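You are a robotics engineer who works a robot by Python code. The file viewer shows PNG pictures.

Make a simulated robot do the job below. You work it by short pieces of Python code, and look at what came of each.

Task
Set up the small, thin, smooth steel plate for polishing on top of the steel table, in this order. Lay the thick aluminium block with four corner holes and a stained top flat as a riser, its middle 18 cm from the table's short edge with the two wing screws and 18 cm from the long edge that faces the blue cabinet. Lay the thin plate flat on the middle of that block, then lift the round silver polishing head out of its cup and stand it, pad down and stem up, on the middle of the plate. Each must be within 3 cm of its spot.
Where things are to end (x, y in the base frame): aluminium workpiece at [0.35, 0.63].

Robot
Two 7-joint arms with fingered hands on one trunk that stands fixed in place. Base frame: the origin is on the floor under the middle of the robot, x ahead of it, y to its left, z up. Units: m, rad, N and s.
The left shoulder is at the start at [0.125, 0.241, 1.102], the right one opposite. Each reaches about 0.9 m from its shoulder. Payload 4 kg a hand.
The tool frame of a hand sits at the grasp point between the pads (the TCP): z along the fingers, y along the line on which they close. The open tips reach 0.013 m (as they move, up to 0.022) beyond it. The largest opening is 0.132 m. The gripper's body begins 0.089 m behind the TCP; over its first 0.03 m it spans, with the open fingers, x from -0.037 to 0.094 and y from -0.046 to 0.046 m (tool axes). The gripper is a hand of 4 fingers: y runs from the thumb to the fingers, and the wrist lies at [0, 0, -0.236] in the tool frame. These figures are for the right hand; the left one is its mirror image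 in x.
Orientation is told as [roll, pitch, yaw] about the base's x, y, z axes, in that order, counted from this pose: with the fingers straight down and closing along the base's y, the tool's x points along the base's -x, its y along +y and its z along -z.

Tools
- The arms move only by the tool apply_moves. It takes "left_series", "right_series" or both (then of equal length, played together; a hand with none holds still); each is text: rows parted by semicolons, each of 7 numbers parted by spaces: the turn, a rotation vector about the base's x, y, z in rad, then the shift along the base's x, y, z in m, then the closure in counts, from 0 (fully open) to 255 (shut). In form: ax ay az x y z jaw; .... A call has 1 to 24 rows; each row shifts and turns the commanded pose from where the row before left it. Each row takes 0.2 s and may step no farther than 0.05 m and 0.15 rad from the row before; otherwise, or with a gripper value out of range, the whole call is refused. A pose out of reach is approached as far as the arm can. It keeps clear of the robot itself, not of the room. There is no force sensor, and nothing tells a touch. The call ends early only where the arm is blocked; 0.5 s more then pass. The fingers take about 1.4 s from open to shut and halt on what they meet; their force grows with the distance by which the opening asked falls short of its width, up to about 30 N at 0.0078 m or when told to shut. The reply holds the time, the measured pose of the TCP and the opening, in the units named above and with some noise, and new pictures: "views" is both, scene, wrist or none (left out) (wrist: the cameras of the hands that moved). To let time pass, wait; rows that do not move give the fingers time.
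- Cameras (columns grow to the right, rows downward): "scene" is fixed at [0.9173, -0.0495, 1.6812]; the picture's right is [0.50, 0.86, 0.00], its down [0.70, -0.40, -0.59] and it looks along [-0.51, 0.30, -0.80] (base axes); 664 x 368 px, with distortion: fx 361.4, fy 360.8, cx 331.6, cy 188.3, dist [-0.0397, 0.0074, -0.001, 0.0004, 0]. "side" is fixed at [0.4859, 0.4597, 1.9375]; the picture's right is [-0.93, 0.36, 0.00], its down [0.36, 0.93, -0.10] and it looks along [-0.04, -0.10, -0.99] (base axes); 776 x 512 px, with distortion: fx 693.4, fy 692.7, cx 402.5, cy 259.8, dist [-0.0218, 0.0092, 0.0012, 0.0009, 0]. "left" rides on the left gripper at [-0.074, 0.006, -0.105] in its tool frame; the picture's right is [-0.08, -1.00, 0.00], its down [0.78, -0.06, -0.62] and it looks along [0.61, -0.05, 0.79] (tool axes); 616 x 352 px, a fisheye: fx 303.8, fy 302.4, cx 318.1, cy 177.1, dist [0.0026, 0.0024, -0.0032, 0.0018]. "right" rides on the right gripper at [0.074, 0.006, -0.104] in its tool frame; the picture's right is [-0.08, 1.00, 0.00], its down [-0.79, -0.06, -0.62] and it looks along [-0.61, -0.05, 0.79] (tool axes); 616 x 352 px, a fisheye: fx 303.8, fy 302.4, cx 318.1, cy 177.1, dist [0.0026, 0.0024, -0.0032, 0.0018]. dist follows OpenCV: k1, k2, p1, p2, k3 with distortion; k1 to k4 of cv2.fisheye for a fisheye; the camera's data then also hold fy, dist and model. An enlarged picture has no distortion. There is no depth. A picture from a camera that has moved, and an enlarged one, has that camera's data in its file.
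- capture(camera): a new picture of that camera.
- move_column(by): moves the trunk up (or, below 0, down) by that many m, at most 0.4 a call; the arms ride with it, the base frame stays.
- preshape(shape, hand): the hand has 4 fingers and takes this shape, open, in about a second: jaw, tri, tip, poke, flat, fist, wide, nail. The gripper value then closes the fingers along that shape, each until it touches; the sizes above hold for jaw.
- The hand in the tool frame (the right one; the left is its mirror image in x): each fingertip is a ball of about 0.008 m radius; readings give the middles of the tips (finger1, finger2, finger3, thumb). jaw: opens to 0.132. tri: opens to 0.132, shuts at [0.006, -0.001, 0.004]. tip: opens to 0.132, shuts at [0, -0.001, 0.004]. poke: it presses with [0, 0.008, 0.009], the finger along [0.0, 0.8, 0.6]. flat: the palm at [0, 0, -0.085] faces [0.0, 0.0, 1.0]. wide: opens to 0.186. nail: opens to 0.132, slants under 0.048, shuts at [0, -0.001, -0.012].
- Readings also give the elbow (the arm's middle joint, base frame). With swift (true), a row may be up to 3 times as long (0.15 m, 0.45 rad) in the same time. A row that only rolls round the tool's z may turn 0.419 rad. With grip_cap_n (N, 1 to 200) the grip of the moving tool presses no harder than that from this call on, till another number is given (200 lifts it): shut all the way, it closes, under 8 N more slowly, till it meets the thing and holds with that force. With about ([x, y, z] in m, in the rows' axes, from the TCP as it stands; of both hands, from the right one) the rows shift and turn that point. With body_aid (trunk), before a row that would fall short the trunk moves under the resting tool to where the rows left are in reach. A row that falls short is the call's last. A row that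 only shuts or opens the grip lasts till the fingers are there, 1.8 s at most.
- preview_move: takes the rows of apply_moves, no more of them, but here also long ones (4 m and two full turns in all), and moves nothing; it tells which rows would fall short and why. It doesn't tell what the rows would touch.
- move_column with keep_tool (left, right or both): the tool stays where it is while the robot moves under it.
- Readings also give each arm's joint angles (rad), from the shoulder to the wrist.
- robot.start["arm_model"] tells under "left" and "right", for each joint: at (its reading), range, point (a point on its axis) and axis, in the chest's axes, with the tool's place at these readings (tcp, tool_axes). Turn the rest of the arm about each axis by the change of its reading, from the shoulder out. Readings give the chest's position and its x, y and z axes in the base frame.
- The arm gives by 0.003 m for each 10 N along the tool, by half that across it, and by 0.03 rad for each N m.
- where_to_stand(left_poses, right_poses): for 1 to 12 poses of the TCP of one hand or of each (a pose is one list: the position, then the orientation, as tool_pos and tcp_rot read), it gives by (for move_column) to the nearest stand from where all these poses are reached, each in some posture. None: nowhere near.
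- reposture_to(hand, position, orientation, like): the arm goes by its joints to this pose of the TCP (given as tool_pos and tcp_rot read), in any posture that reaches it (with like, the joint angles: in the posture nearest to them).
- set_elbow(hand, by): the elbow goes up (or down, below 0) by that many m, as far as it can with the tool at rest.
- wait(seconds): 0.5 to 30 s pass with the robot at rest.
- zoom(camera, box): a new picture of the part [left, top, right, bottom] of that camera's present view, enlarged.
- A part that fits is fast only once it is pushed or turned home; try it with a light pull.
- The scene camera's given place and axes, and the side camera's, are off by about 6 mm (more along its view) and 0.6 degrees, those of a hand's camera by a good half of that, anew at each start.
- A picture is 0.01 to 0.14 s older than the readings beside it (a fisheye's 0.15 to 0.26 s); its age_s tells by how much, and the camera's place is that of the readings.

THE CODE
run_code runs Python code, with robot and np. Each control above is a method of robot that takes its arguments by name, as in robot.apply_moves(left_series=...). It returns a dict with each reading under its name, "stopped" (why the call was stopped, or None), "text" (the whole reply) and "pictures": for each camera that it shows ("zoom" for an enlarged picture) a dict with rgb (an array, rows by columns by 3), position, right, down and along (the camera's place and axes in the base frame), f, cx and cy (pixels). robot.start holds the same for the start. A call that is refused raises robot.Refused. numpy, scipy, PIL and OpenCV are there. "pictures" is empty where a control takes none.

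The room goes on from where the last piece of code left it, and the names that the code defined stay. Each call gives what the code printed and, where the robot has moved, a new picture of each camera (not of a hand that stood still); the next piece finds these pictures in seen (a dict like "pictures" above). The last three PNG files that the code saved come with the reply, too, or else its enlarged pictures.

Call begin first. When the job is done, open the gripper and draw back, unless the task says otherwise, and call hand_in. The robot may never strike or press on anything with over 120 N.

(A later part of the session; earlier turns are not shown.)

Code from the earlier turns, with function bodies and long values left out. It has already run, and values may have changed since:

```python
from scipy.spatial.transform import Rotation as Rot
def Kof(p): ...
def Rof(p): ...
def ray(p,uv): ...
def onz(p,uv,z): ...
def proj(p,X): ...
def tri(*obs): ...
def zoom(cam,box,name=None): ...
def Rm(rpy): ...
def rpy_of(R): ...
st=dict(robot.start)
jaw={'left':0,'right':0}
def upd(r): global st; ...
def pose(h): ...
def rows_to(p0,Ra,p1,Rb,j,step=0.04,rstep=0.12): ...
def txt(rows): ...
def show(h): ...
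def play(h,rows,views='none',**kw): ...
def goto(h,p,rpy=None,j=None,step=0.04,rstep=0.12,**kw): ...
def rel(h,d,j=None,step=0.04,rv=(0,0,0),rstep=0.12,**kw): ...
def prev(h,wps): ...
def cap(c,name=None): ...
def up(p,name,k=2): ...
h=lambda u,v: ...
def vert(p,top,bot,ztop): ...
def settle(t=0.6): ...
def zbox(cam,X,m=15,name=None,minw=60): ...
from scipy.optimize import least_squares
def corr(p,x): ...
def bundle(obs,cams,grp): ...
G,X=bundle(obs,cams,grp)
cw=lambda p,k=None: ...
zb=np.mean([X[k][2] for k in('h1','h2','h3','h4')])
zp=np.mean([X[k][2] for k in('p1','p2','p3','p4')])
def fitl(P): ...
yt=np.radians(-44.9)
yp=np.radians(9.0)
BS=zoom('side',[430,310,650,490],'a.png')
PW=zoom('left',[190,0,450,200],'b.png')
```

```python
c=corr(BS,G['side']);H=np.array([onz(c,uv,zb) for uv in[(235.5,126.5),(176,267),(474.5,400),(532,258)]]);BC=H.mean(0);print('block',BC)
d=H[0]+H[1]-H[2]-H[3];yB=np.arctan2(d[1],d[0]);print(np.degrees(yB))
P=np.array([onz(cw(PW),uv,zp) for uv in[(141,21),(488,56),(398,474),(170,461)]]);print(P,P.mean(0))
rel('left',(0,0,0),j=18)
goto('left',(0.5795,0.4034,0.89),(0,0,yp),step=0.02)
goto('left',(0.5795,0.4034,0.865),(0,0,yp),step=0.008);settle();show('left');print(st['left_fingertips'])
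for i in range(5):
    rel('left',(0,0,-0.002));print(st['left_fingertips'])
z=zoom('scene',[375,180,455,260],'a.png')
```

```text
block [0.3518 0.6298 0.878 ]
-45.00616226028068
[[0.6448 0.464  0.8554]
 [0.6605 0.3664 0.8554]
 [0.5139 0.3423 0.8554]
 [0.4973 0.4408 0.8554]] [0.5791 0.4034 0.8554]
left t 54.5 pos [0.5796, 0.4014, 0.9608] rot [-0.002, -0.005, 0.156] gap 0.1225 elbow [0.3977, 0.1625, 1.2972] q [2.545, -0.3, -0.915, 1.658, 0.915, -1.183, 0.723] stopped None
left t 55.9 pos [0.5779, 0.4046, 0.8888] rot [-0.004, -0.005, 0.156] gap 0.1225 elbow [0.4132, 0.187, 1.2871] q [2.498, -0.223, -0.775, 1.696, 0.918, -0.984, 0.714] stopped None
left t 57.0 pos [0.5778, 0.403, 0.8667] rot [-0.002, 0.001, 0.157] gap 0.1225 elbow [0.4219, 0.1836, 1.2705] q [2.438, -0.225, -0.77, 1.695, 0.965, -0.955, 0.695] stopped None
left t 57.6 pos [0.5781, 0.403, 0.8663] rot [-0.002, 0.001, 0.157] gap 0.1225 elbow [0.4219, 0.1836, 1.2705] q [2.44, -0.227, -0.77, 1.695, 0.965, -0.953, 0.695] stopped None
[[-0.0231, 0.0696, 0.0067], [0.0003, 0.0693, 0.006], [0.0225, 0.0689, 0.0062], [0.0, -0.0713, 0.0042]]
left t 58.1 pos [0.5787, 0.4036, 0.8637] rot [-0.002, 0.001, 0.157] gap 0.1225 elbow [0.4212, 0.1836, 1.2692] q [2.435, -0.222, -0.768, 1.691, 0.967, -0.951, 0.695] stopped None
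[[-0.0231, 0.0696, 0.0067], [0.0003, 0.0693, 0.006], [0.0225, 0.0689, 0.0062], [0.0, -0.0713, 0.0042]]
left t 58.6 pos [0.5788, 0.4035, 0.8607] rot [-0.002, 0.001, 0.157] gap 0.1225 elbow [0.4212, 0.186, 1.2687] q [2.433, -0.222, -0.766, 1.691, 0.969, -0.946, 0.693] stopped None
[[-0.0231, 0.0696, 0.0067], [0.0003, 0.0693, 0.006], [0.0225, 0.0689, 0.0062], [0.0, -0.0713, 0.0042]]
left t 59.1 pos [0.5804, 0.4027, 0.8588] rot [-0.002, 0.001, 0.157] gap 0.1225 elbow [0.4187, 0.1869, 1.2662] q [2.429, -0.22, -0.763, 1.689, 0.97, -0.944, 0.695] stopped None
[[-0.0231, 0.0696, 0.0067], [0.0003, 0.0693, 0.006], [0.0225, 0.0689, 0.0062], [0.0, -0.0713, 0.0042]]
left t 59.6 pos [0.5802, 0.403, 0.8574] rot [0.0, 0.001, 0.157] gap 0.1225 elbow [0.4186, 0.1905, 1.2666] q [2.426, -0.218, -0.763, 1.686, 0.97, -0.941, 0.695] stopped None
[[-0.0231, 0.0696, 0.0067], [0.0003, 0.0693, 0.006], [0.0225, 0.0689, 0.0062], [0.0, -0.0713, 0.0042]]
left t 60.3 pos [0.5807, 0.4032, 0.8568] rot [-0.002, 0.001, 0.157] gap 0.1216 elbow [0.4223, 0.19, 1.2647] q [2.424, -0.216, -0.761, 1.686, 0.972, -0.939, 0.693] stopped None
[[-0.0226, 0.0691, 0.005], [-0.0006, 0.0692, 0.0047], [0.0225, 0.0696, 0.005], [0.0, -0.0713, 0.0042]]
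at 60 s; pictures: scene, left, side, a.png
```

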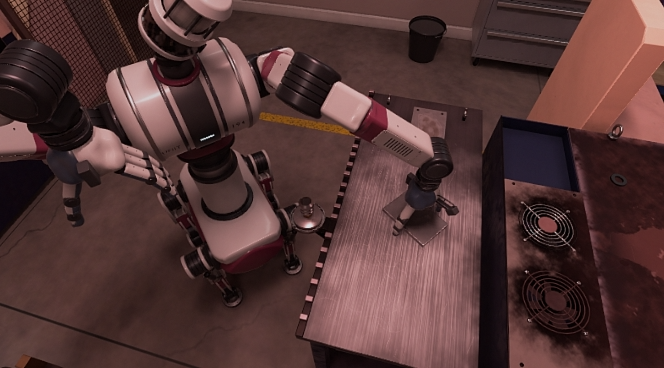

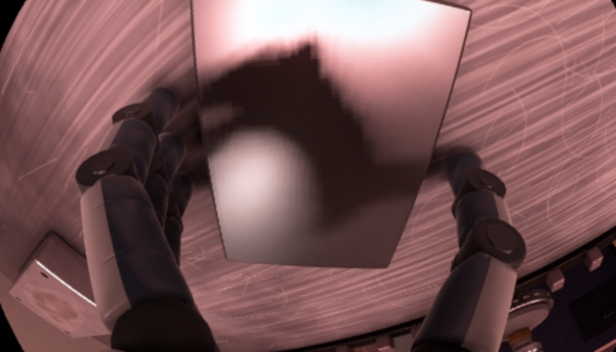

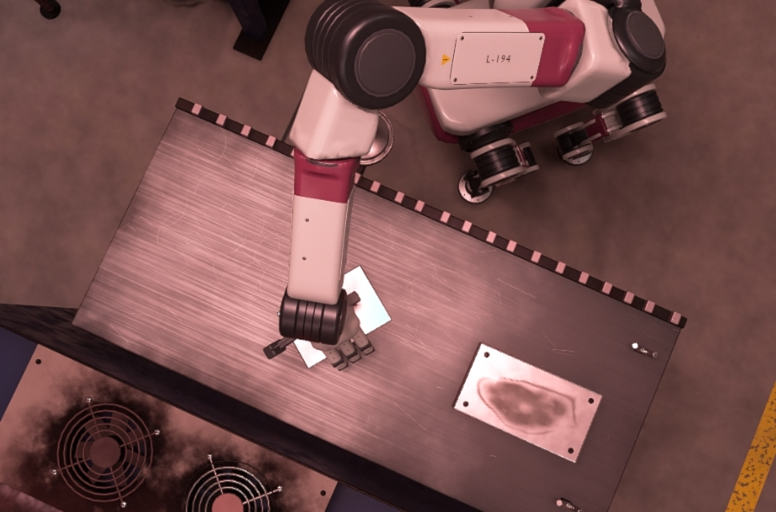

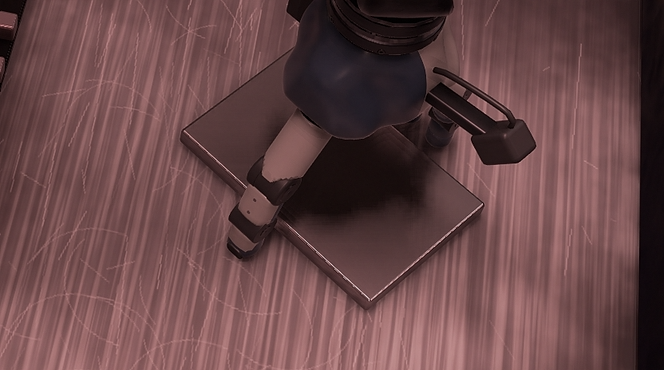

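```python
rel('left',(-0.001,0,0.0003))
rel('left',(0,0,0),j=255);settle();show('left');print(st['left_fingertips'])
W0=cap('left','b.png')
rel('left',(0,0,0.016),step=0.004);settle(1.0);show('left');print(st['left_fingertips'])
z=zoom('scene',[375,180,455,260],'a.png')
```

```text
left t 61.0 pos [0.5799, 0.4039, 0.8573] rot [0.004, -0.001, 0.155] gap 0.1226 elbow [0.4237, 0.1869, 1.2699] q [2.428, -0.22, -0.759, 1.693, 0.972, -0.934, 0.691] stopped None
left t 61.7 pos [0.5796, 0.4036, 0.8585] rot [0.004, -0.001, 0.157] gap 0.1139 elbow [0.4191, 0.187, 1.2696] q [2.428, -0.22, -0.761, 1.693, 0.972, -0.935, 0.691] stopped None
left t 62.3 pos [0.5795, 0.4039, 0.8585] rot [0.007, -0.002, 0.157] gap 0.1019 elbow [0.4249, 0.1867, 1.2643] q [2.426, -0.222, -0.763, 1.693, 0.97, -0.932, 0.693] stopped None
[[-0.0227, 0.0574, 0.0046], [-0.0004, 0.0569, 0.0055], [0.0228, 0.056, 0.004], [0.0004, -0.0686, 0.0028]]
left t 63.6 pos [0.5805, 0.4041, 0.8714] rot [0.001, 0.0, 0.158] gap 0.0887 elbow [0.4188, 0.1826, 1.2779] q [2.456, -0.227, -0.771, 1.695, 0.951, -0.962, 0.703] stopped None
left t 64.6 pos [0.5802, 0.4038, 0.8713] rot [0.001, 0.0, 0.158] gap 0.0886 elbow [0.4169, 0.1834, 1.2774] q [2.454, -0.227, -0.771, 1.693, 0.949, -0.962, 0.705] stopped None
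[[-0.0223, 0.0518, 0.0045], [0.0, 0.0514, 0.0049], [0.0231, 0.0523, 0.005], [0.0002, -0.06, 0.0041]]
at 65 s; pictures: scene, left, side, b.png, a.png
```

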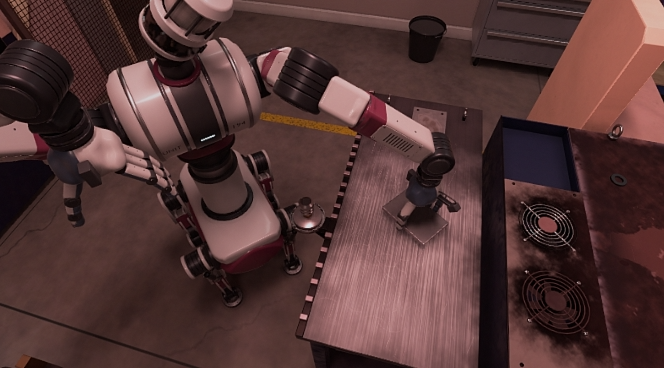

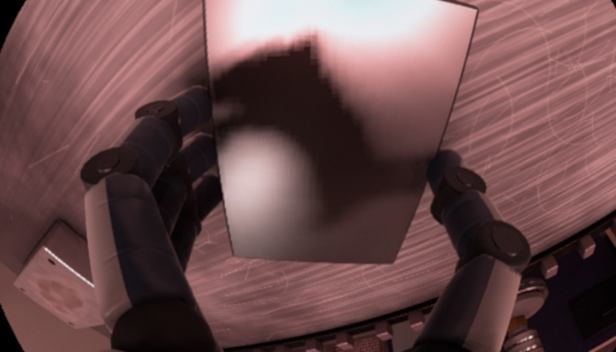

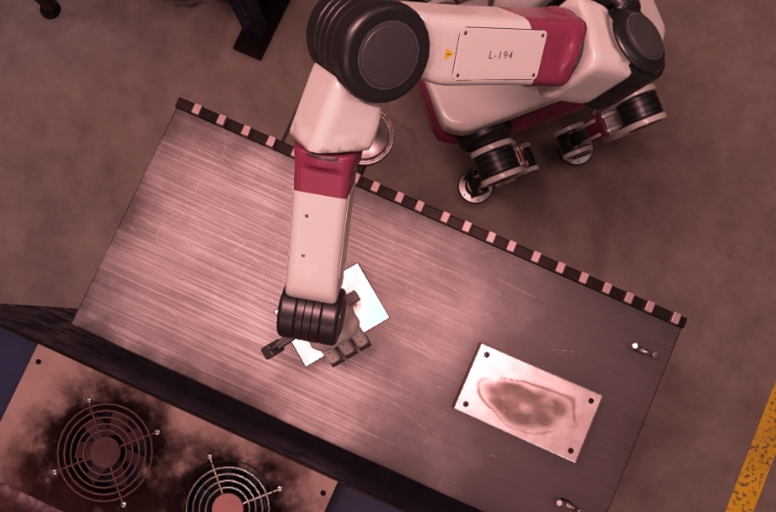

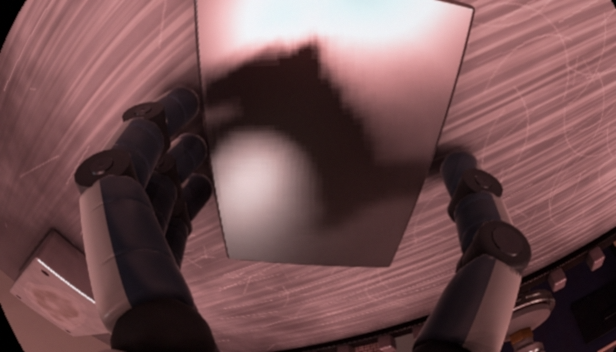

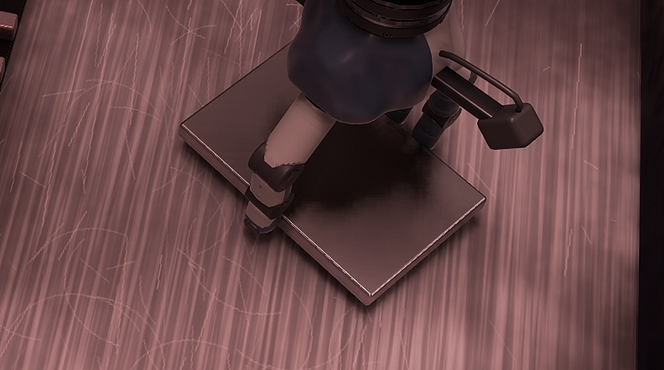

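```python
PW2=zoom('left',[150,0,510,300],'a.png')
Q=zoom('scene',[375,180,455,260])
Q2=zoom('scene',[392,208,422,238],'b.png')
Q3=zoom('left',[130,70,260,220],'c.png')
```

```text
at 65 s; pictures: a.png, b.png, c.png
```

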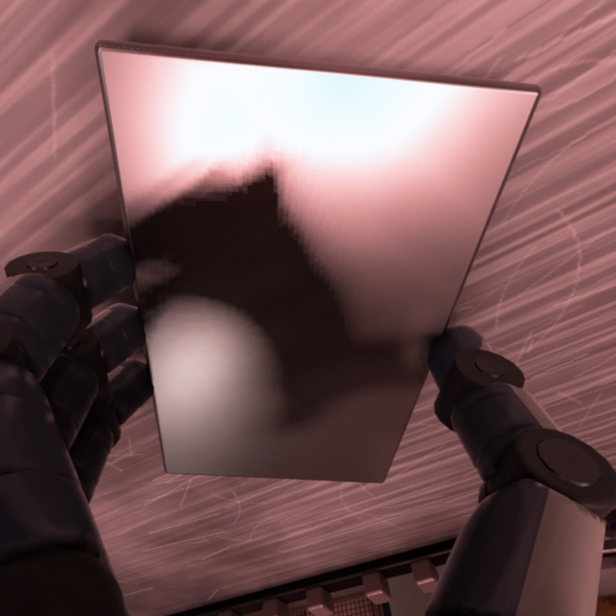

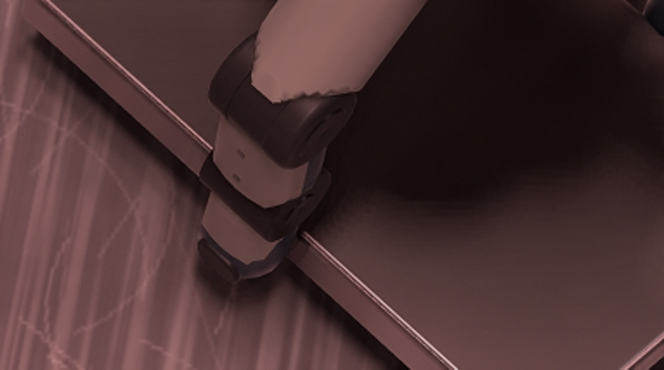

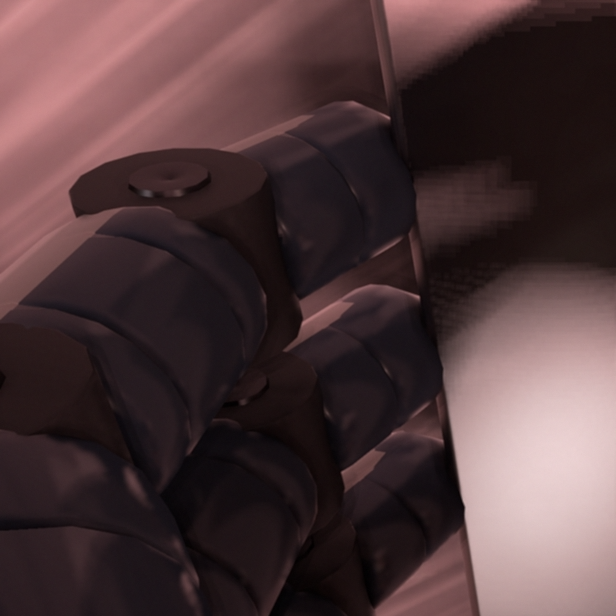

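```python
def plate_fit(p,uvs,x0,L=0.1475,Wd=0.098):
    M=np.array([[L/2,Wd/2,0],[L/2,-Wd/2,0],[-L/2,-Wd/2,0],[-L/2,Wd/2,0]])
    f=lambda v:(proj(p,M@Rot.from_euler('xyz',v[3:]).as_matrix().T+v[:3])-np.array(uvs)).ravel()
    o=least_squares(f,x0,x_scale=0.01);return o.x,o.cost
print('on table',plate_fit(cw(PW),[(141,21),(488,56),(398,474),(170,461)],[.58,.4,.855,0,0,.157]))
v,c_=plate_fit(cw(PW2),[(96,45),(541,90),(385,483),(165,473)],[.58,.4,.86,0,0,.157]);print(v,c_)
p,R=pose('left');print('tool frame',R.T@(v[:3]-p))
cQ=corr(Q,G['scene'])
print(proj(cQ,[X['p1'],X['p2'],X['p4']]))
```

```text
on table (array([0.5799, 0.4034, 0.8575, 0.0102, 0.0027, 0.1591]), np.float64(1.1162565508118478))
[0.5824 0.3984 0.8661 0.0053 0.0028 0.1579] 1.03006285655841
tool frame [-0.0013 -0.0057  0.0052]
[[368.4363 299.9939]
 [482.8931 204.1611]
 [182.5129 130.8592]]
at 65 s; pictures: none, as the robot has not moved
```

```python
rel('left',(0,0,-0.006),step=0.002)
for i in range(2): rel('left',(0,0,-0.002))
settle();show('left');print(st['left_fingertips'])
rel('left',(0,0,0),j=20);settle();show('left');print(st['left_fingertips'])
rel('left',(0,0,0.02),step=0.01);settle();show('left')
PW3=zoom('left',[150,0,510,300],'a.png')
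```

```text
left t 66.2 pos [0.5794, 0.4044, 0.867] rot [0.001, 0.0, 0.158] gap 0.0886 elbow [0.4197, 0.1886, 1.2729] q [2.447, -0.223, -0.764, 1.696, 0.956, -0.949, 0.7] stopped None
left t 66.6 pos [0.5791, 0.4029, 0.8646] rot [0.001, 0.002, 0.158] gap 0.0886 elbow [0.419, 0.1872, 1.2737] q [2.443, -0.223, -0.761, 1.696, 0.958, -0.946, 0.7] stopped None
left t 67.2 pos [0.5794, 0.4047, 0.8618] rot [0.001, 0.002, 0.158] gap 0.0886 elbow [0.4226, 0.1862, 1.269] q [2.44, -0.22, -0.759, 1.696, 0.96, -0.941, 0.696] stopped None
left t 67.8 pos [0.5796, 0.4047, 0.8621] rot [0.001, 0.002, 0.158] gap 0.0886 elbow [0.4187, 0.1876, 1.2691] q [2.44, -0.22, -0.759, 1.695, 0.96, -0.941, 0.698] stopped None
[[-0.0223, 0.0518, 0.0045], [0.0, 0.0514, 0.0049], [0.0231, 0.0523, 0.005], [0.0002, -0.06, 0.0041]]
left t 69.2 pos [0.5792, 0.4039, 0.8617] rot [-0.001, 0.002, 0.158] gap 0.12 elbow [0.4208, 0.1901, 1.2712] q [2.44, -0.218, -0.757, 1.695, 0.958, -0.941, 0.698] stopped None
left t 69.8 pos [0.5791, 0.4039, 0.8619] rot [-0.001, 0.0, 0.158] gap 0.1206 elbow [0.4208, 0.1901, 1.2712] q [2.44, -0.218, -0.757, 1.695, 0.958, -0.941, 0.698] stopped None
[[-0.0226, 0.0689, 0.0055], [-0.0003, 0.0685, 0.005], [0.023, 0.0675, 0.0048], [0.0002, -0.0706, 0.0027]]
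left t 70.9 pos [0.5779, 0.4029, 0.882] rot [-0.001, 0.0, 0.158] gap 0.1206 elbow [0.4135, 0.1842, 1.2796] q [2.473, -0.229, -0.773, 1.693, 0.932, -0.976, 0.714] stopped None
left t 71.5 pos [0.5779, 0.403, 0.8819] rot [-0.001, 0.0, 0.158] gap 0.1206 elbow [0.4135, 0.1842, 1.2796] q [2.473, -0.229, -0.773, 1.693, 0.932, -0.976, 0.714] stopped None
at 72 s; pictures: scene, left, side, a.png
```

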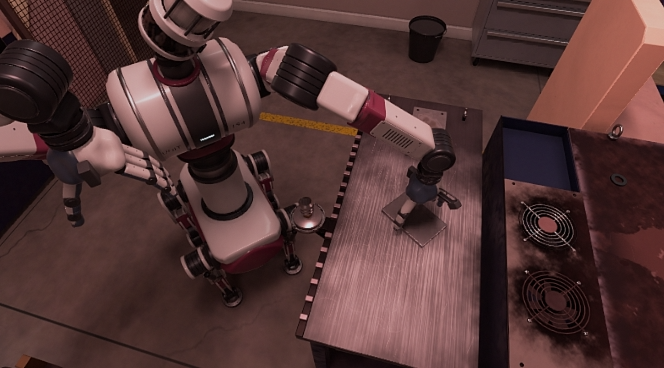

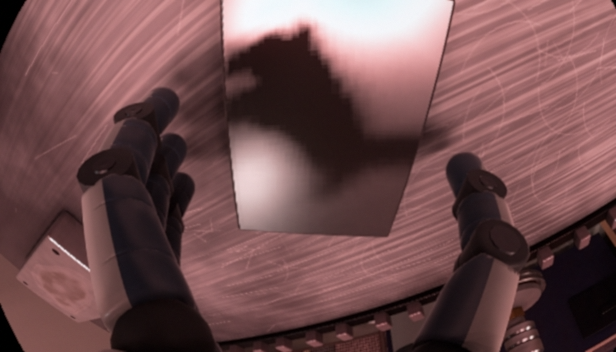

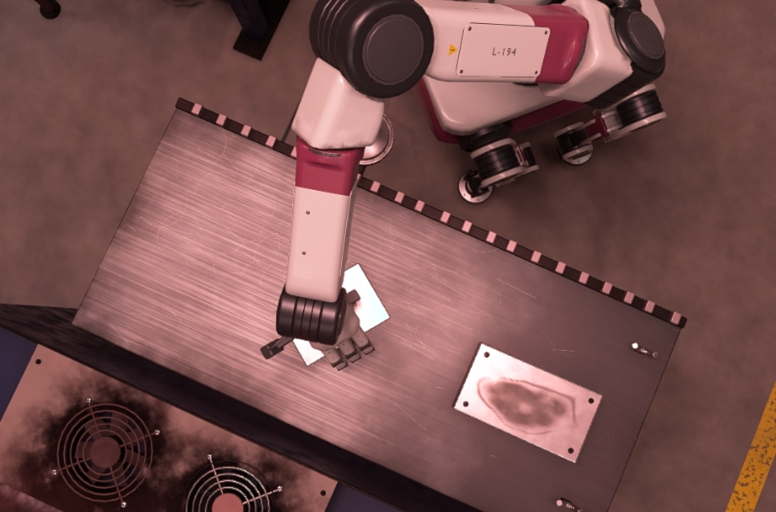

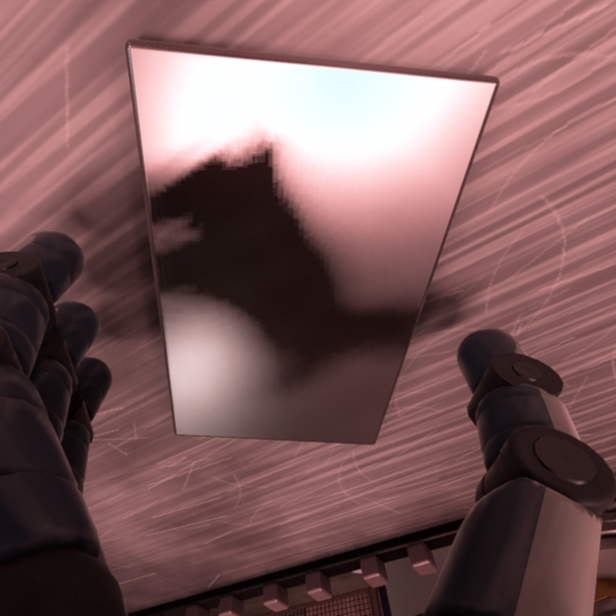

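```python
v,c_=plate_fit(cw(PW3),[(126,43),(499,80),(376,445),(174,435)],[.58,.4,.86,0,0,.157]);print(v,c_)
P=np.array([onz(cw(PW3),uv,zp+0.001) for uv in[(126,43),(499,80),(376,445),(174,435)]]);PC=P.mean(0);print(P,PC)
yp=v[5]
rel('left',(0,0,0),j=44);settle();print(st['left_fingertips'])
goto('left',(PC[0],PC[1],0.875),(0,0,yp));settle()
goto('left',(PC[0],PC[1],0.864),(0,0,yp),step=0.004);settle();show('left');print(st['left_fingertips'])
z=zoom('left',[130,0,510,300],'a.png')
```

```text
[0.5812 0.3987 0.8574 0.0055 0.0044 0.1591] 1.3552588218151942
[[0.6462 0.459  0.8564]
 [0.6618 0.3618 0.8564]
 [0.5154 0.3375 0.8564]
 [0.4988 0.4362 0.8564]] [0.5806 0.3986 0.8564]
left t 72.7 pos [0.5779, 0.403, 0.882] rot [-0.001, 0.0, 0.158] gap 0.1062 elbow [0.4141, 0.1842, 1.2815] q [2.473, -0.229, -0.773, 1.693, 0.932, -0.976, 0.714] stopped None
[[-0.0231, 0.0633, 0.0055], [-0.0001, 0.0623, 0.0052], [0.0236, 0.0615, 0.005], [0.0003, -0.0637, 0.003]]
left t 73.9 pos [0.58, 0.3984, 0.8761] rot [0.007, 0.006, 0.165] gap 0.108 elbow [0.4144, 0.1849, 1.2799] q [2.452, -0.223, -0.75, 1.677, 0.918, -0.956, 0.749] stopped None
left t 75.5 pos [0.5805, 0.3974, 0.8645] rot [-0.002, -0.003, 0.164] gap 0.108 elbow [0.4147, 0.1885, 1.2792] q [2.447, -0.215, -0.731, 1.695, 0.939, -0.927, 0.728] stopped None
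left t 76.1 pos [0.5805, 0.3979, 0.8646] rot [-0.002, -0.003, 0.164] gap 0.108 elbow [0.4147, 0.1885, 1.2792] q [2.447, -0.215, -0.733, 1.693, 0.937, -0.927, 0.728] stopped None
[[-0.0231, 0.0633, 0.0055], [-0.0001, 0.0623, 0.0052], [0.0236, 0.0615, 0.005], [0.0003, -0.0637, 0.003]]
at 76 s; pictures: scene, left, side, a.png
```

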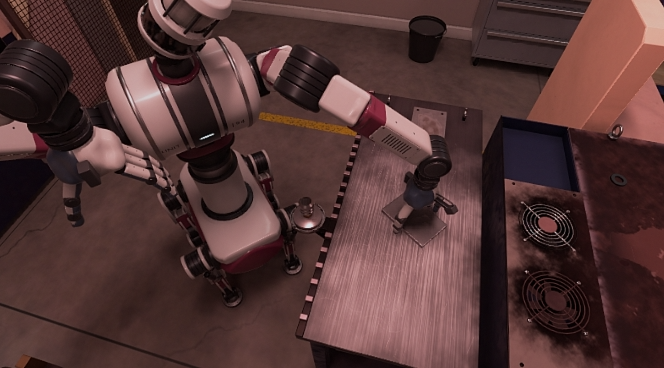

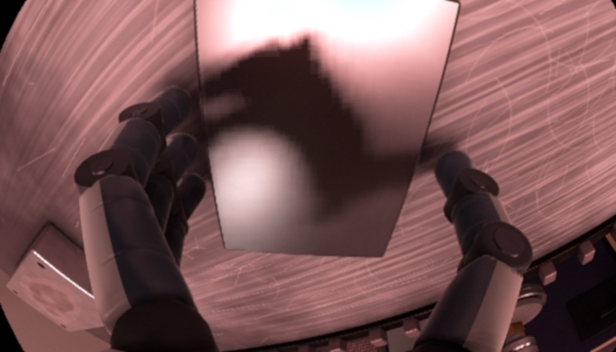

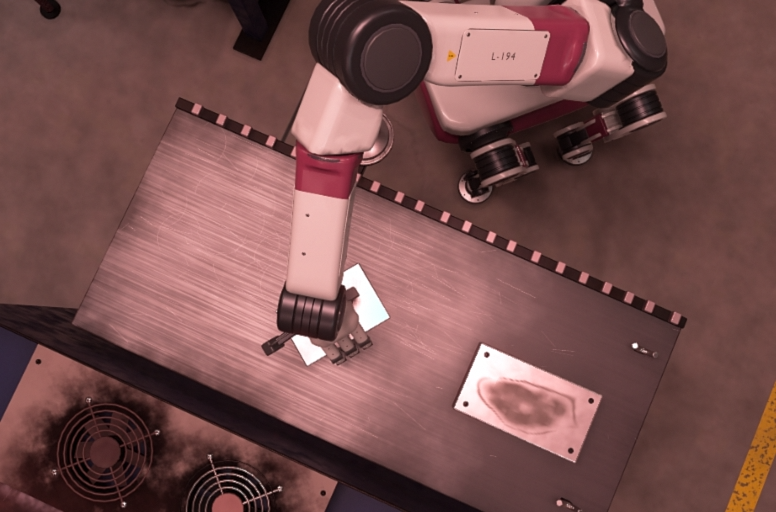

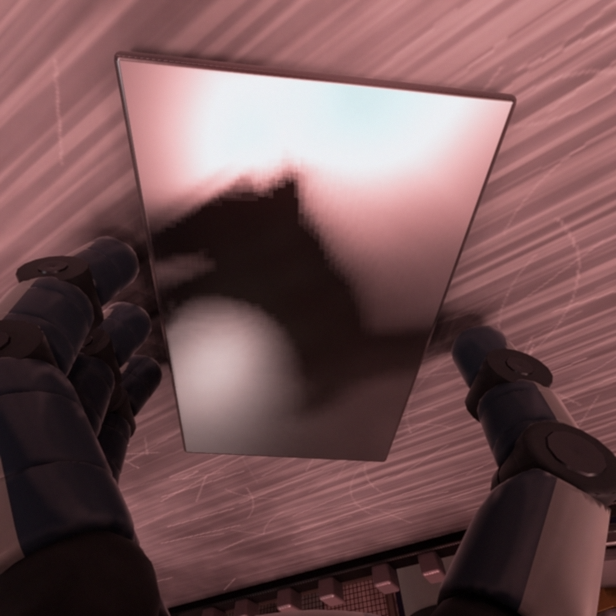

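```python
ax=np.array([np.cos(yp),np.sin(yp),0])
def tips(h='left'):
    p,R=pose(h);return np.array(st[h+'_fingertips'])@R.T+p
rel('left',(0,0.0005,-0.003),rv=ax*0.014);settle();print(tips())
rel('left',(0,0,0.8582-pose('left')[0][2]),step=0.002);settle();show('left');print(tips())
rel('left',(0,0,0),j=255);print(st['left_fingertips'])
for i in range(3):
    settle(0.8);print(st['left_tool_pos'],st['left_finger_gap'],st['left_fingertips'])
print(tips())
PW4=zoom('left',[130,0,510,300],'a.png')
```

```text
left t 76.5 pos [0.5796, 0.3974, 0.8602] rot [0.011, -0.001, 0.165] gap 0.108 elbow [0.4191, 0.1857, 1.2732] q [2.44, -0.222, -0.733, 1.695, 0.937, -0.918, 0.735] stopped None
[[0.5919 0.4638 0.8556]
 [0.5694 0.459  0.8559]
 [0.5461 0.4543 0.8561]
 [0.5897 0.3347 0.8567]]
left t 77.7 pos [0.5804, 0.3976, 0.8594] rot [0.011, -0.001, 0.165] gap 0.108 elbow [0.4186, 0.1834, 1.2725] q [2.436, -0.22, -0.73, 1.695, 0.939, -0.915, 0.733] stopped None
left t 78.3 pos [0.5804, 0.3975, 0.8596] rot [0.011, -0.001, 0.165] gap 0.108 elbow [0.4186, 0.1834, 1.2725] q [2.436, -0.22, -0.731, 1.695, 0.939, -0.913, 0.733] stopped None
[[0.5928 0.4638 0.8548]
 [0.5703 0.459  0.8551]
 [0.547  0.4543 0.8553]
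 [0.5906 0.3347 0.8559]]
left t 79.6 pos [0.5803, 0.3981, 0.8595] rot [0.011, -0.001, 0.165] gap 0.0975 elbow [0.4186, 0.1834, 1.2725] q [2.436, -0.22, -0.731, 1.695, 0.939, -0.913, 0.731] stopped None
[[-0.023, 0.057, 0.0051], [-0.0005, 0.0562, 0.0048], [0.0232, 0.0572, 0.0047], [0.0002, -0.0548, 0.0044]]
[0.5792, 0.3978, 0.8599] 0.093 [[-0.0232, 0.0562, 0.0043], [0.0005, 0.0567, 0.0052], [0.023, 0.0566, 0.005], [0.0002, -0.0548, 0.0044]]
[0.5792, 0.3978, 0.8599] 0.093 [[-0.0232, 0.0562, 0.0043], [0.0005, 0.0567, 0.0052], [0.023, 0.0566, 0.005], [0.0002, -0.0548, 0.0044]]
[0.5792, 0.3978, 0.8599] 0.093 [[-0.0232, 0.0562, 0.0043], [0.0005, 0.0567, 0.0052], [0.023, 0.0566, 0.005], [0.0002, -0.0548, 0.0044]]
[[0.5929 0.4571 0.8561]
 [0.5694 0.4537 0.8552]
 [0.5472 0.4499 0.8554]
 [0.588  0.3438 0.855 ]]
at 82 s; pictures: scene, left, side, a.png
```

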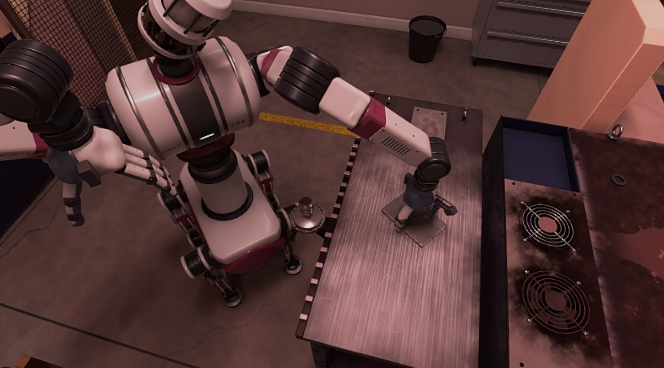

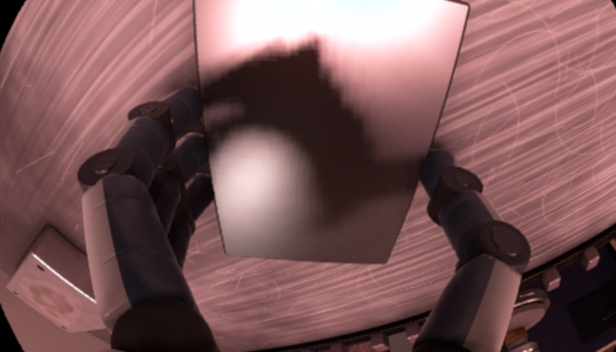

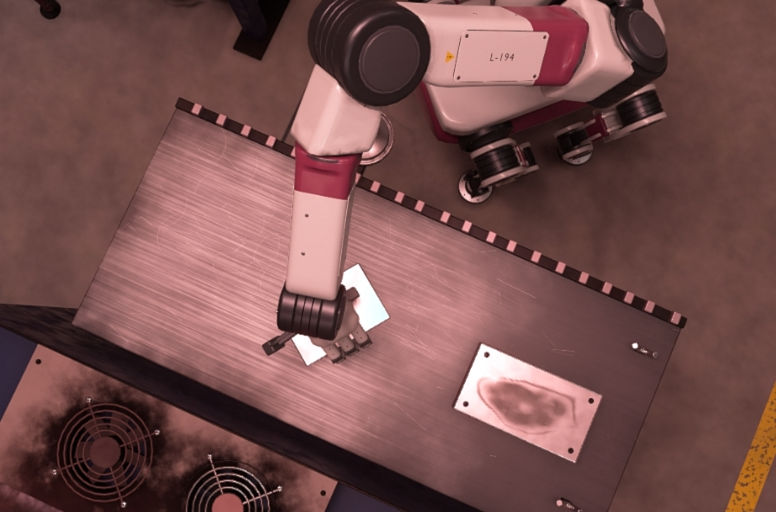

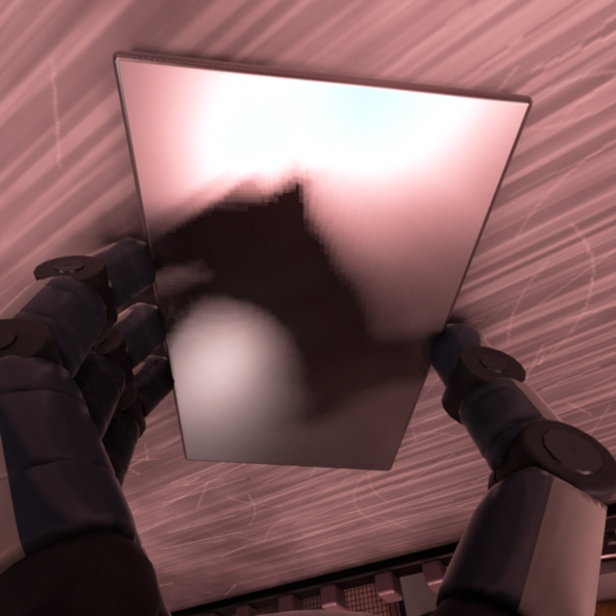

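```python
rel('left',(0,0,0),j=47);settle();print(tips())
rel('left',(0,0,-0.002));settle();show('left');print(tips())
if tips()[:,2].mean()>0.8538:
    rel('left',(0,0,-0.001));settle();show('left');print(tips())
rel('left',(0,0,0),j=255);print(st['left_fingertips'])
for i in range(3):
    settle(0.8);print(st['left_tool_pos'],st['left_finger_gap'],st['left_fingertips'])
print(tips())
PW4=zoom('left',[130,0,510,300],'a.png')
```

```text
left t 83.1 pos [0.5795, 0.3981, 0.8596] rot [0.011, -0.001, 0.165] gap 0.1084 elbow [0.4211, 0.1842, 1.2764] q [2.436, -0.22, -0.73, 1.695, 0.939, -0.913, 0.733] stopped None
[[0.5918 0.4636 0.8553]
 [0.5695 0.4595 0.8557]
 [0.5457 0.4554 0.8555]
 [0.5898 0.335  0.8546]]
left t 84.3 pos [0.5797, 0.3972, 0.8582] rot [0.007, 0.0, 0.164] gap 0.1087 elbow [0.4171, 0.1882, 1.2707] q [2.435, -0.216, -0.728, 1.693, 0.941, -0.911, 0.731] stopped None
left t 84.9 pos [0.5798, 0.397, 0.8581] rot [0.007, 0.0, 0.164] gap 0.1088 elbow [0.4171, 0.1882, 1.2707] q [2.435, -0.216, -0.728, 1.693, 0.942, -0.911, 0.73] stopped None
[[0.5921 0.4622 0.8534]
 [0.5699 0.4582 0.8538]
 [0.546  0.4541 0.8536]
 [0.5908 0.3336 0.8549]]
left t 85.5 pos [0.5799, 0.3975, 0.8579] rot [0.009, 0.0, 0.162] gap 0.1083 elbow [0.4207, 0.1866, 1.2736] q [2.433, -0.215, -0.728, 1.691, 0.941, -0.911, 0.73] stopped None
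left t 86.1 pos [0.5799, 0.3975, 0.8581] rot [0.007, 0.0, 0.162] gap 0.1086 elbow [0.4207, 0.1866, 1.2736] q [2.435, -0.213, -0.728, 1.691, 0.941, -0.911, 0.73] stopped None
[[0.5923 0.4627 0.8534]
 [0.5701 0.4588 0.8538]
 [0.5462 0.4547 0.8536]
 [0.5905 0.3345 0.8535]]
left t 86.8 pos [0.5791, 0.3995, 0.8576] rot [0.007, -0.001, 0.164] gap 0.1004 elbow [0.4207, 0.1866, 1.2736] q [2.435, -0.213, -0.73, 1.691, 0.941, -0.911, 0.73] stopped None
[[-0.0229, 0.0574, 0.0051], [0.0005, 0.0582, 0.0051], [0.0229, 0.0579, 0.0056], [0.0004, -0.0606, 0.0022]]
[0.5799, 0.3985, 0.8579] 0.0987 [[-0.0236, 0.0576, 0.0046], [0.0, 0.0597, 0.0052], [0.0229, 0.0595, 0.0048], [-0.0001, -0.0564, 0.0034]]
[0.5798, 0.399, 0.8584] 0.0933 [[-0.0228, 0.0558, 0.0052], [-0.0001, 0.0555, 0.0055], [0.0231, 0.0565, 0.0056], [0.0001, -0.0546, 0.0039]]
[0.5789, 0.3984, 0.8587] 0.0935 [[-0.0228, 0.0558, 0.0052], [-0.0001, 0.0555, 0.0055], [0.0231, 0.0565, 0.0056], [0.0001, -0.0546, 0.0039]]
[[0.5923 0.4572 0.8539]
 [0.5699 0.4532 0.8536]
 [0.5469 0.4504 0.8535]
 [0.5877 0.3445 0.8544]]
at 89 s; pictures: scene, side, a.png
```

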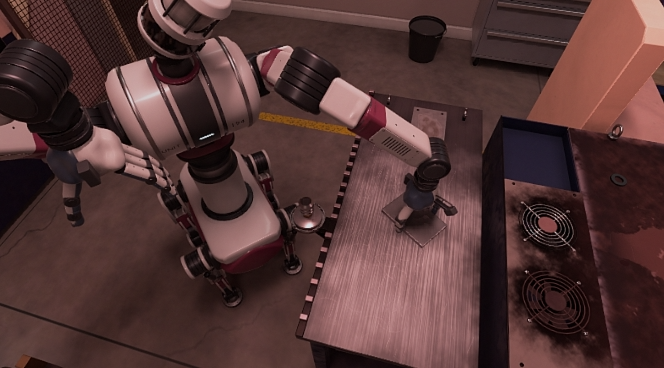

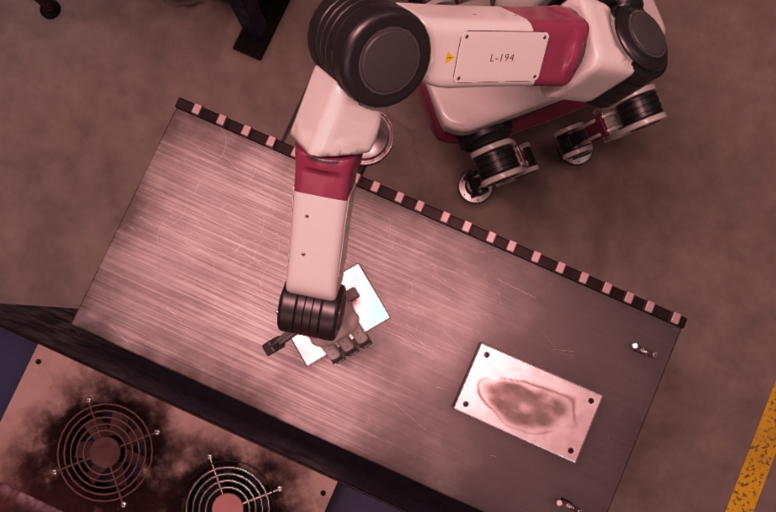

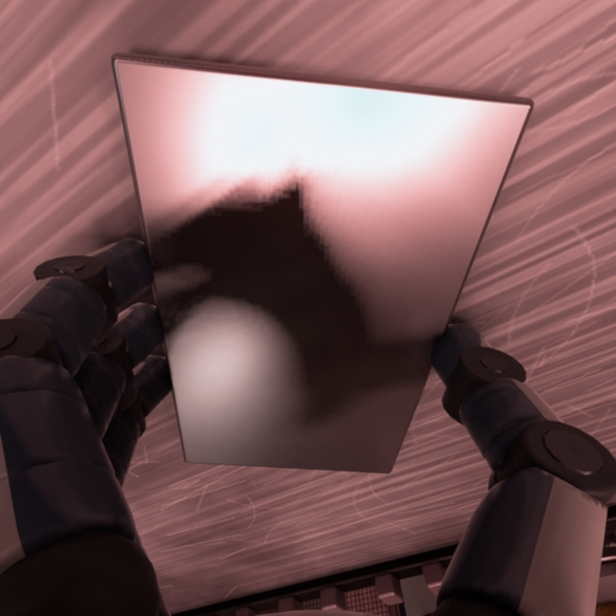

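```python
rel('left',(0,0,0.02),step=0.003);settle(1.0);show('left');print(st['left_fingertips'])
PW5=zoom('left',[130,0,510,300],'a.png')
settle(2.0)
PW6=zoom('left',[130,0,510,300],'b.png')
z=zoom('scene',[375,180,455,260],'c.png')
```

```text
left t 91.2 pos [0.5802, 0.3975, 0.876] rot [0.009, 0.0, 0.164] gap 0.0924 elbow [0.4144, 0.1874, 1.2809] q [2.468, -0.227, -0.744, 1.693, 0.913, -0.946, 0.747] stopped None
left t 92.2 pos [0.5803, 0.3975, 0.8755] rot [0.009, 0.002, 0.164] gap 0.0924 elbow [0.4144, 0.1874, 1.2809] q [2.466, -0.227, -0.744, 1.691, 0.915, -0.944, 0.747] stopped None
[[-0.0227, 0.0563, 0.0054], [0.0001, 0.0564, 0.0052], [0.0231, 0.0565, 0.0056], [0.0008, -0.0558, 0.0039]]
at 94 s; pictures: scene, left, side, a.png, b.png, c.png
```

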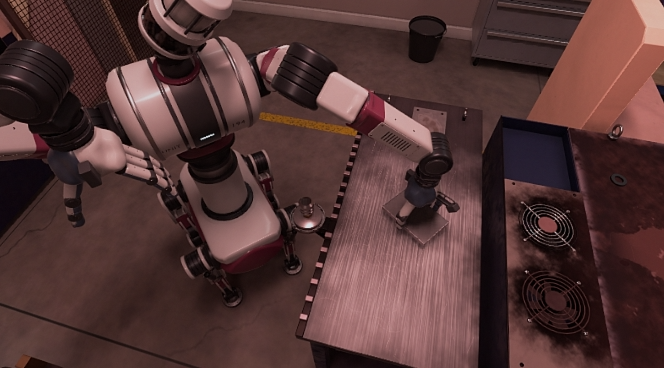

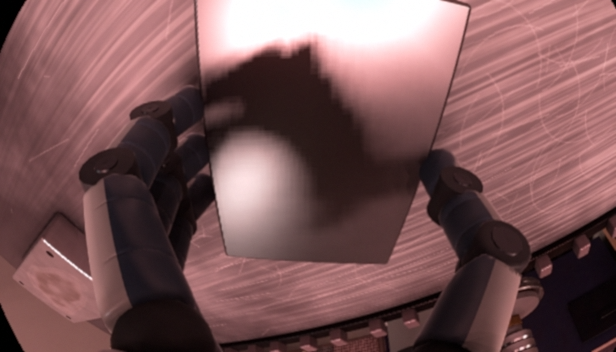

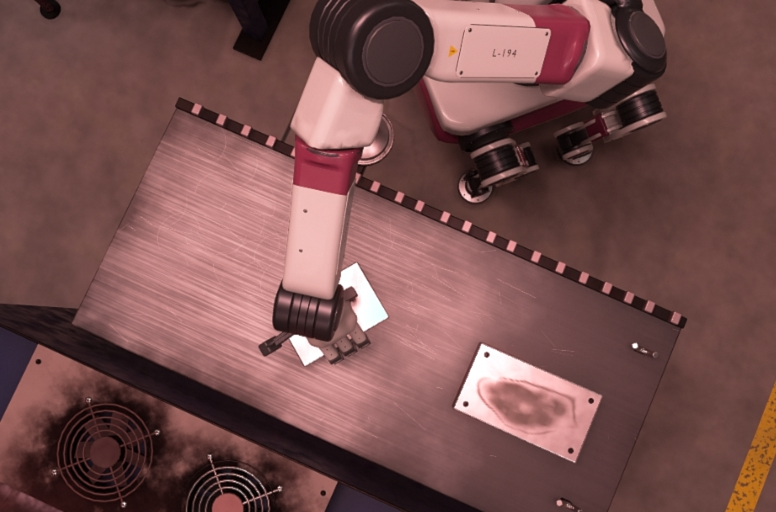

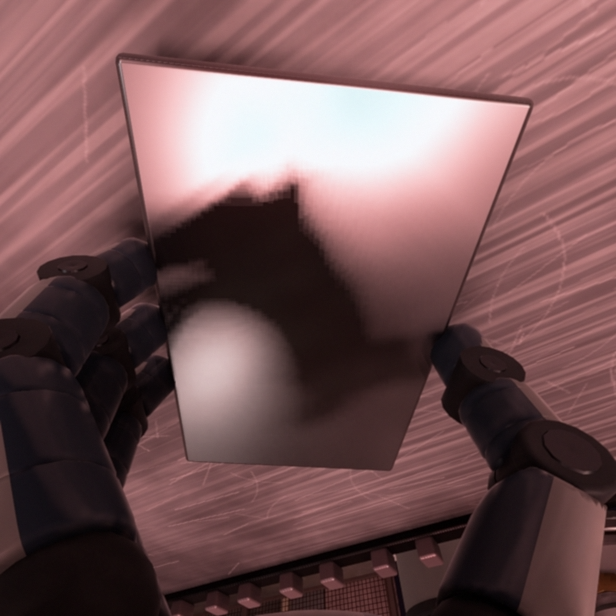

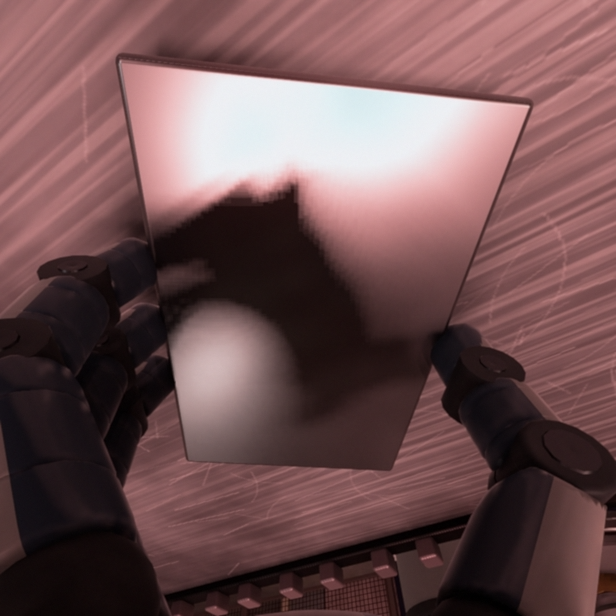

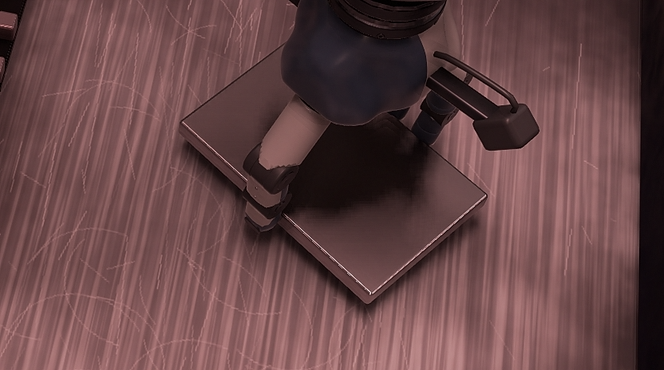

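```python
def smooth(h,p1,Rb,n):
    p0,Ra=pose(h);dp=np.array(p1)-p0;rv=Rot.from_matrix(Rb@Ra.T).as_rotvec()
    t=np.linspace(0,1,n+1);w=np.diff(0.5-0.5*np.cos(np.pi*t))
    play(h,[list(rv*k)+list(dp*k)+[jaw[h]] for k in w]);show(h)
v,c_=plate_fit(cw(PW6),[(116,56),(533,102),(391,471),(187,461)],[.58,.4,.87,0,0,.157]);print(v,c_)
p,R=pose('left');off=R.T@(v[:3]-p);Rrel=R.T@Rot.from_euler('xyz',v[3:]).as_matrix();print('off',off)
Rt=Rot.from_euler('z',yB-v[5]).as_matrix()@R;print(rpy_of(Rt))
smooth('left',(0.55,0.431,0.878),Rt,20);settle();show('left')
PW7=zoom('left',[130,0,510,300],'a.png')
smooth('left',(0.53,0.451,0.910),Rt,10);settle();show('left')
PW8=zoom('left',[130,0,510,300],'b.png')
```

```text
[0.5822 0.3976 0.8735 0.0154 0.0064 0.1568] 0.08611940850071398
off [-0.0012 -0.001   0.0018]
[ 0.01    0.001  -0.7783]
left t 98.6 pos [0.5492, 0.4316, 0.8794] rot [0.012, 0.0, -0.781] gap 0.0923 elbow [0.3911, 0.2455, 1.3232] q [2.628, -0.04, -0.618, 1.784, 0.675, -0.775, -0.157] stopped None
left t 99.2 pos [0.5498, 0.4321, 0.8783] rot [0.01, 0.0, -0.781] gap 0.0923 elbow [0.3903, 0.2443, 1.3199] q [2.628, -0.04, -0.618, 1.782, 0.675, -0.775, -0.157] stopped None
left t 102.2 pos [0.5293, 0.4501, 0.9114] rot [0.01, 0.0, -0.781] gap 0.0923 elbow [0.3702, 0.2506, 1.3435] q [2.709, -0.03, -0.672, 1.819, 0.627, -0.819, -0.185] stopped None
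left t 102.8 pos [0.5294, 0.4502, 0.9115] rot [0.01, 0.0, -0.781] gap 0.0923 elbow [0.3702, 0.2506, 1.3435] q [2.709, -0.03, -0.672, 1.819, 0.627, -0.819, -0.185] stopped None
at 103 s; pictures: scene, left, side, a.png, b.png
```

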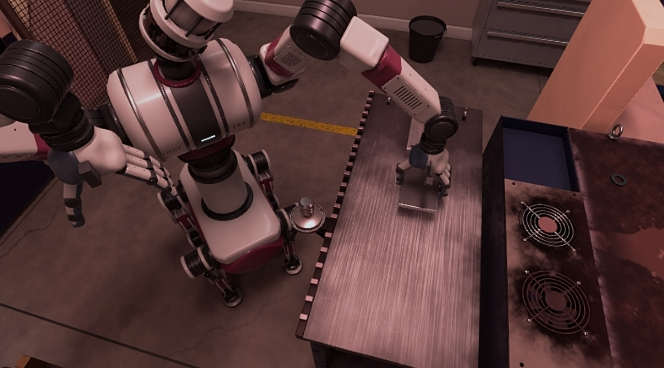

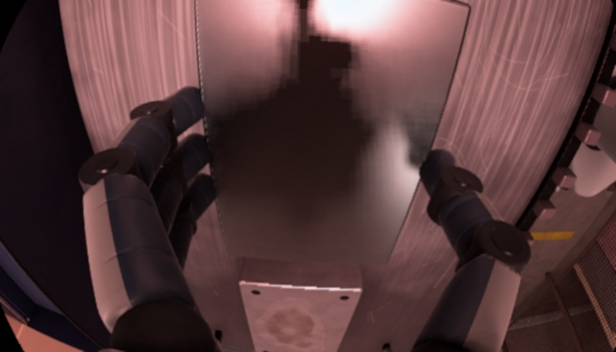

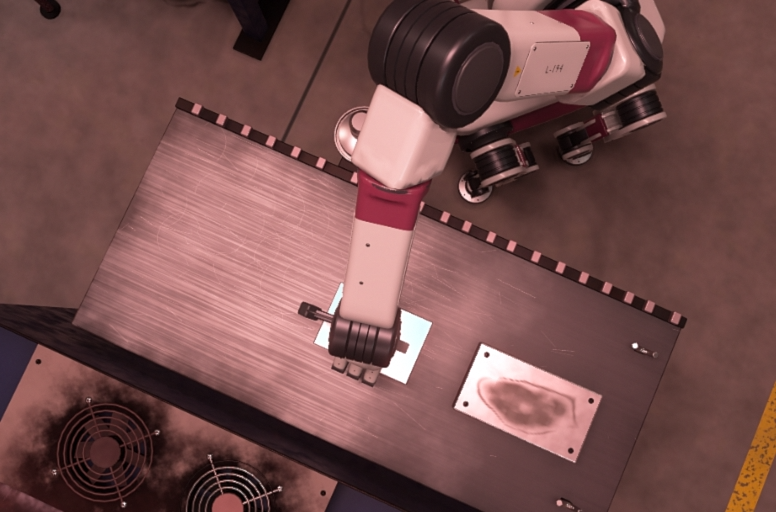

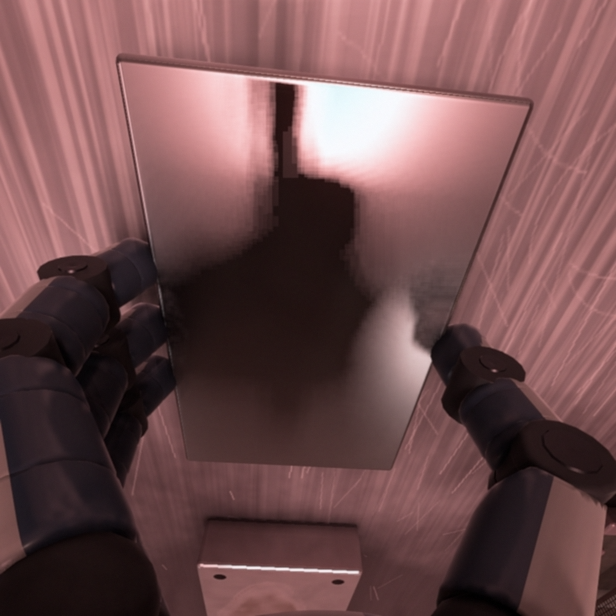

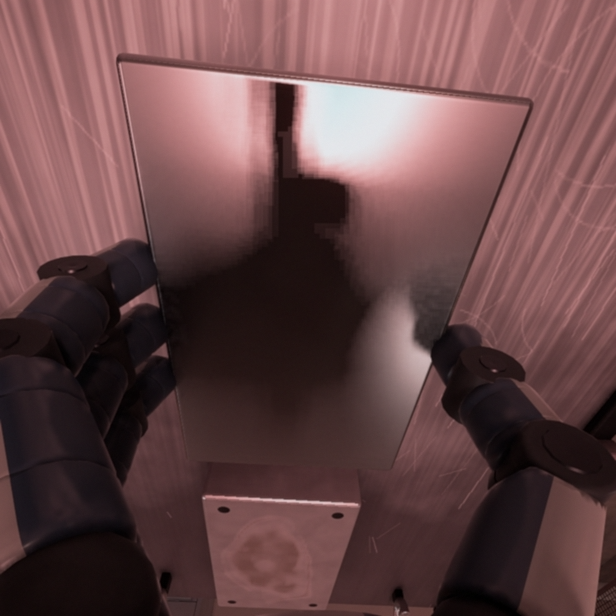

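```python
tp=np.array([BC[0],BC[1],0])-Rt@off;print(tp)
smooth('left',(tp[0],tp[1],0.911),Rt,24);settle();show('left')
smooth('left',(tp[0],tp[1],0.898),Rt,5);settle();show('left')
PW9=zoom('left',[130,0,510,320],'a.png')
z=zoom('scene',[390,95,470,170],'b.png')
z=zoom('side',[430,310,650,490],'c.png')
```

```text
[0.3517 0.6314 0.0018]
left t 108.0 pos [0.3517, 0.6322, 0.9103] rot [0.01, 0.0, -0.781] gap 0.0923 elbow [0.3354, 0.3751, 1.3395] q [2.744, 0.318, -1.136, 1.834, 0.7, -0.841, -0.815] stopped None
left t 108.6 pos [0.3515, 0.6319, 0.9105] rot [0.01, 0.0, -0.781] gap 0.0923 elbow [0.3398, 0.369, 1.3396] q [2.744, 0.318, -1.136, 1.834, 0.702, -0.841, -0.813] stopped None
left t 109.8 pos [0.3517, 0.6298, 0.8982] rot [0.01, 0.0, -0.781] gap 0.0922 elbow [0.3406, 0.3777, 1.3332] q [2.733, 0.333, -1.115, 1.845, 0.712, -0.808, -0.82] stopped None
left t 110.4 pos [0.3517, 0.6299, 0.8983] rot [0.01, 0.0, -0.781] gap 0.0922 elbow [0.3406, 0.3777, 1.3332] q [2.735, 0.333, -1.115, 1.845, 0.71, -0.808, -0.82] stopped None
at 110 s; pictures: scene, left, side, a.png, b.png, c.png
```

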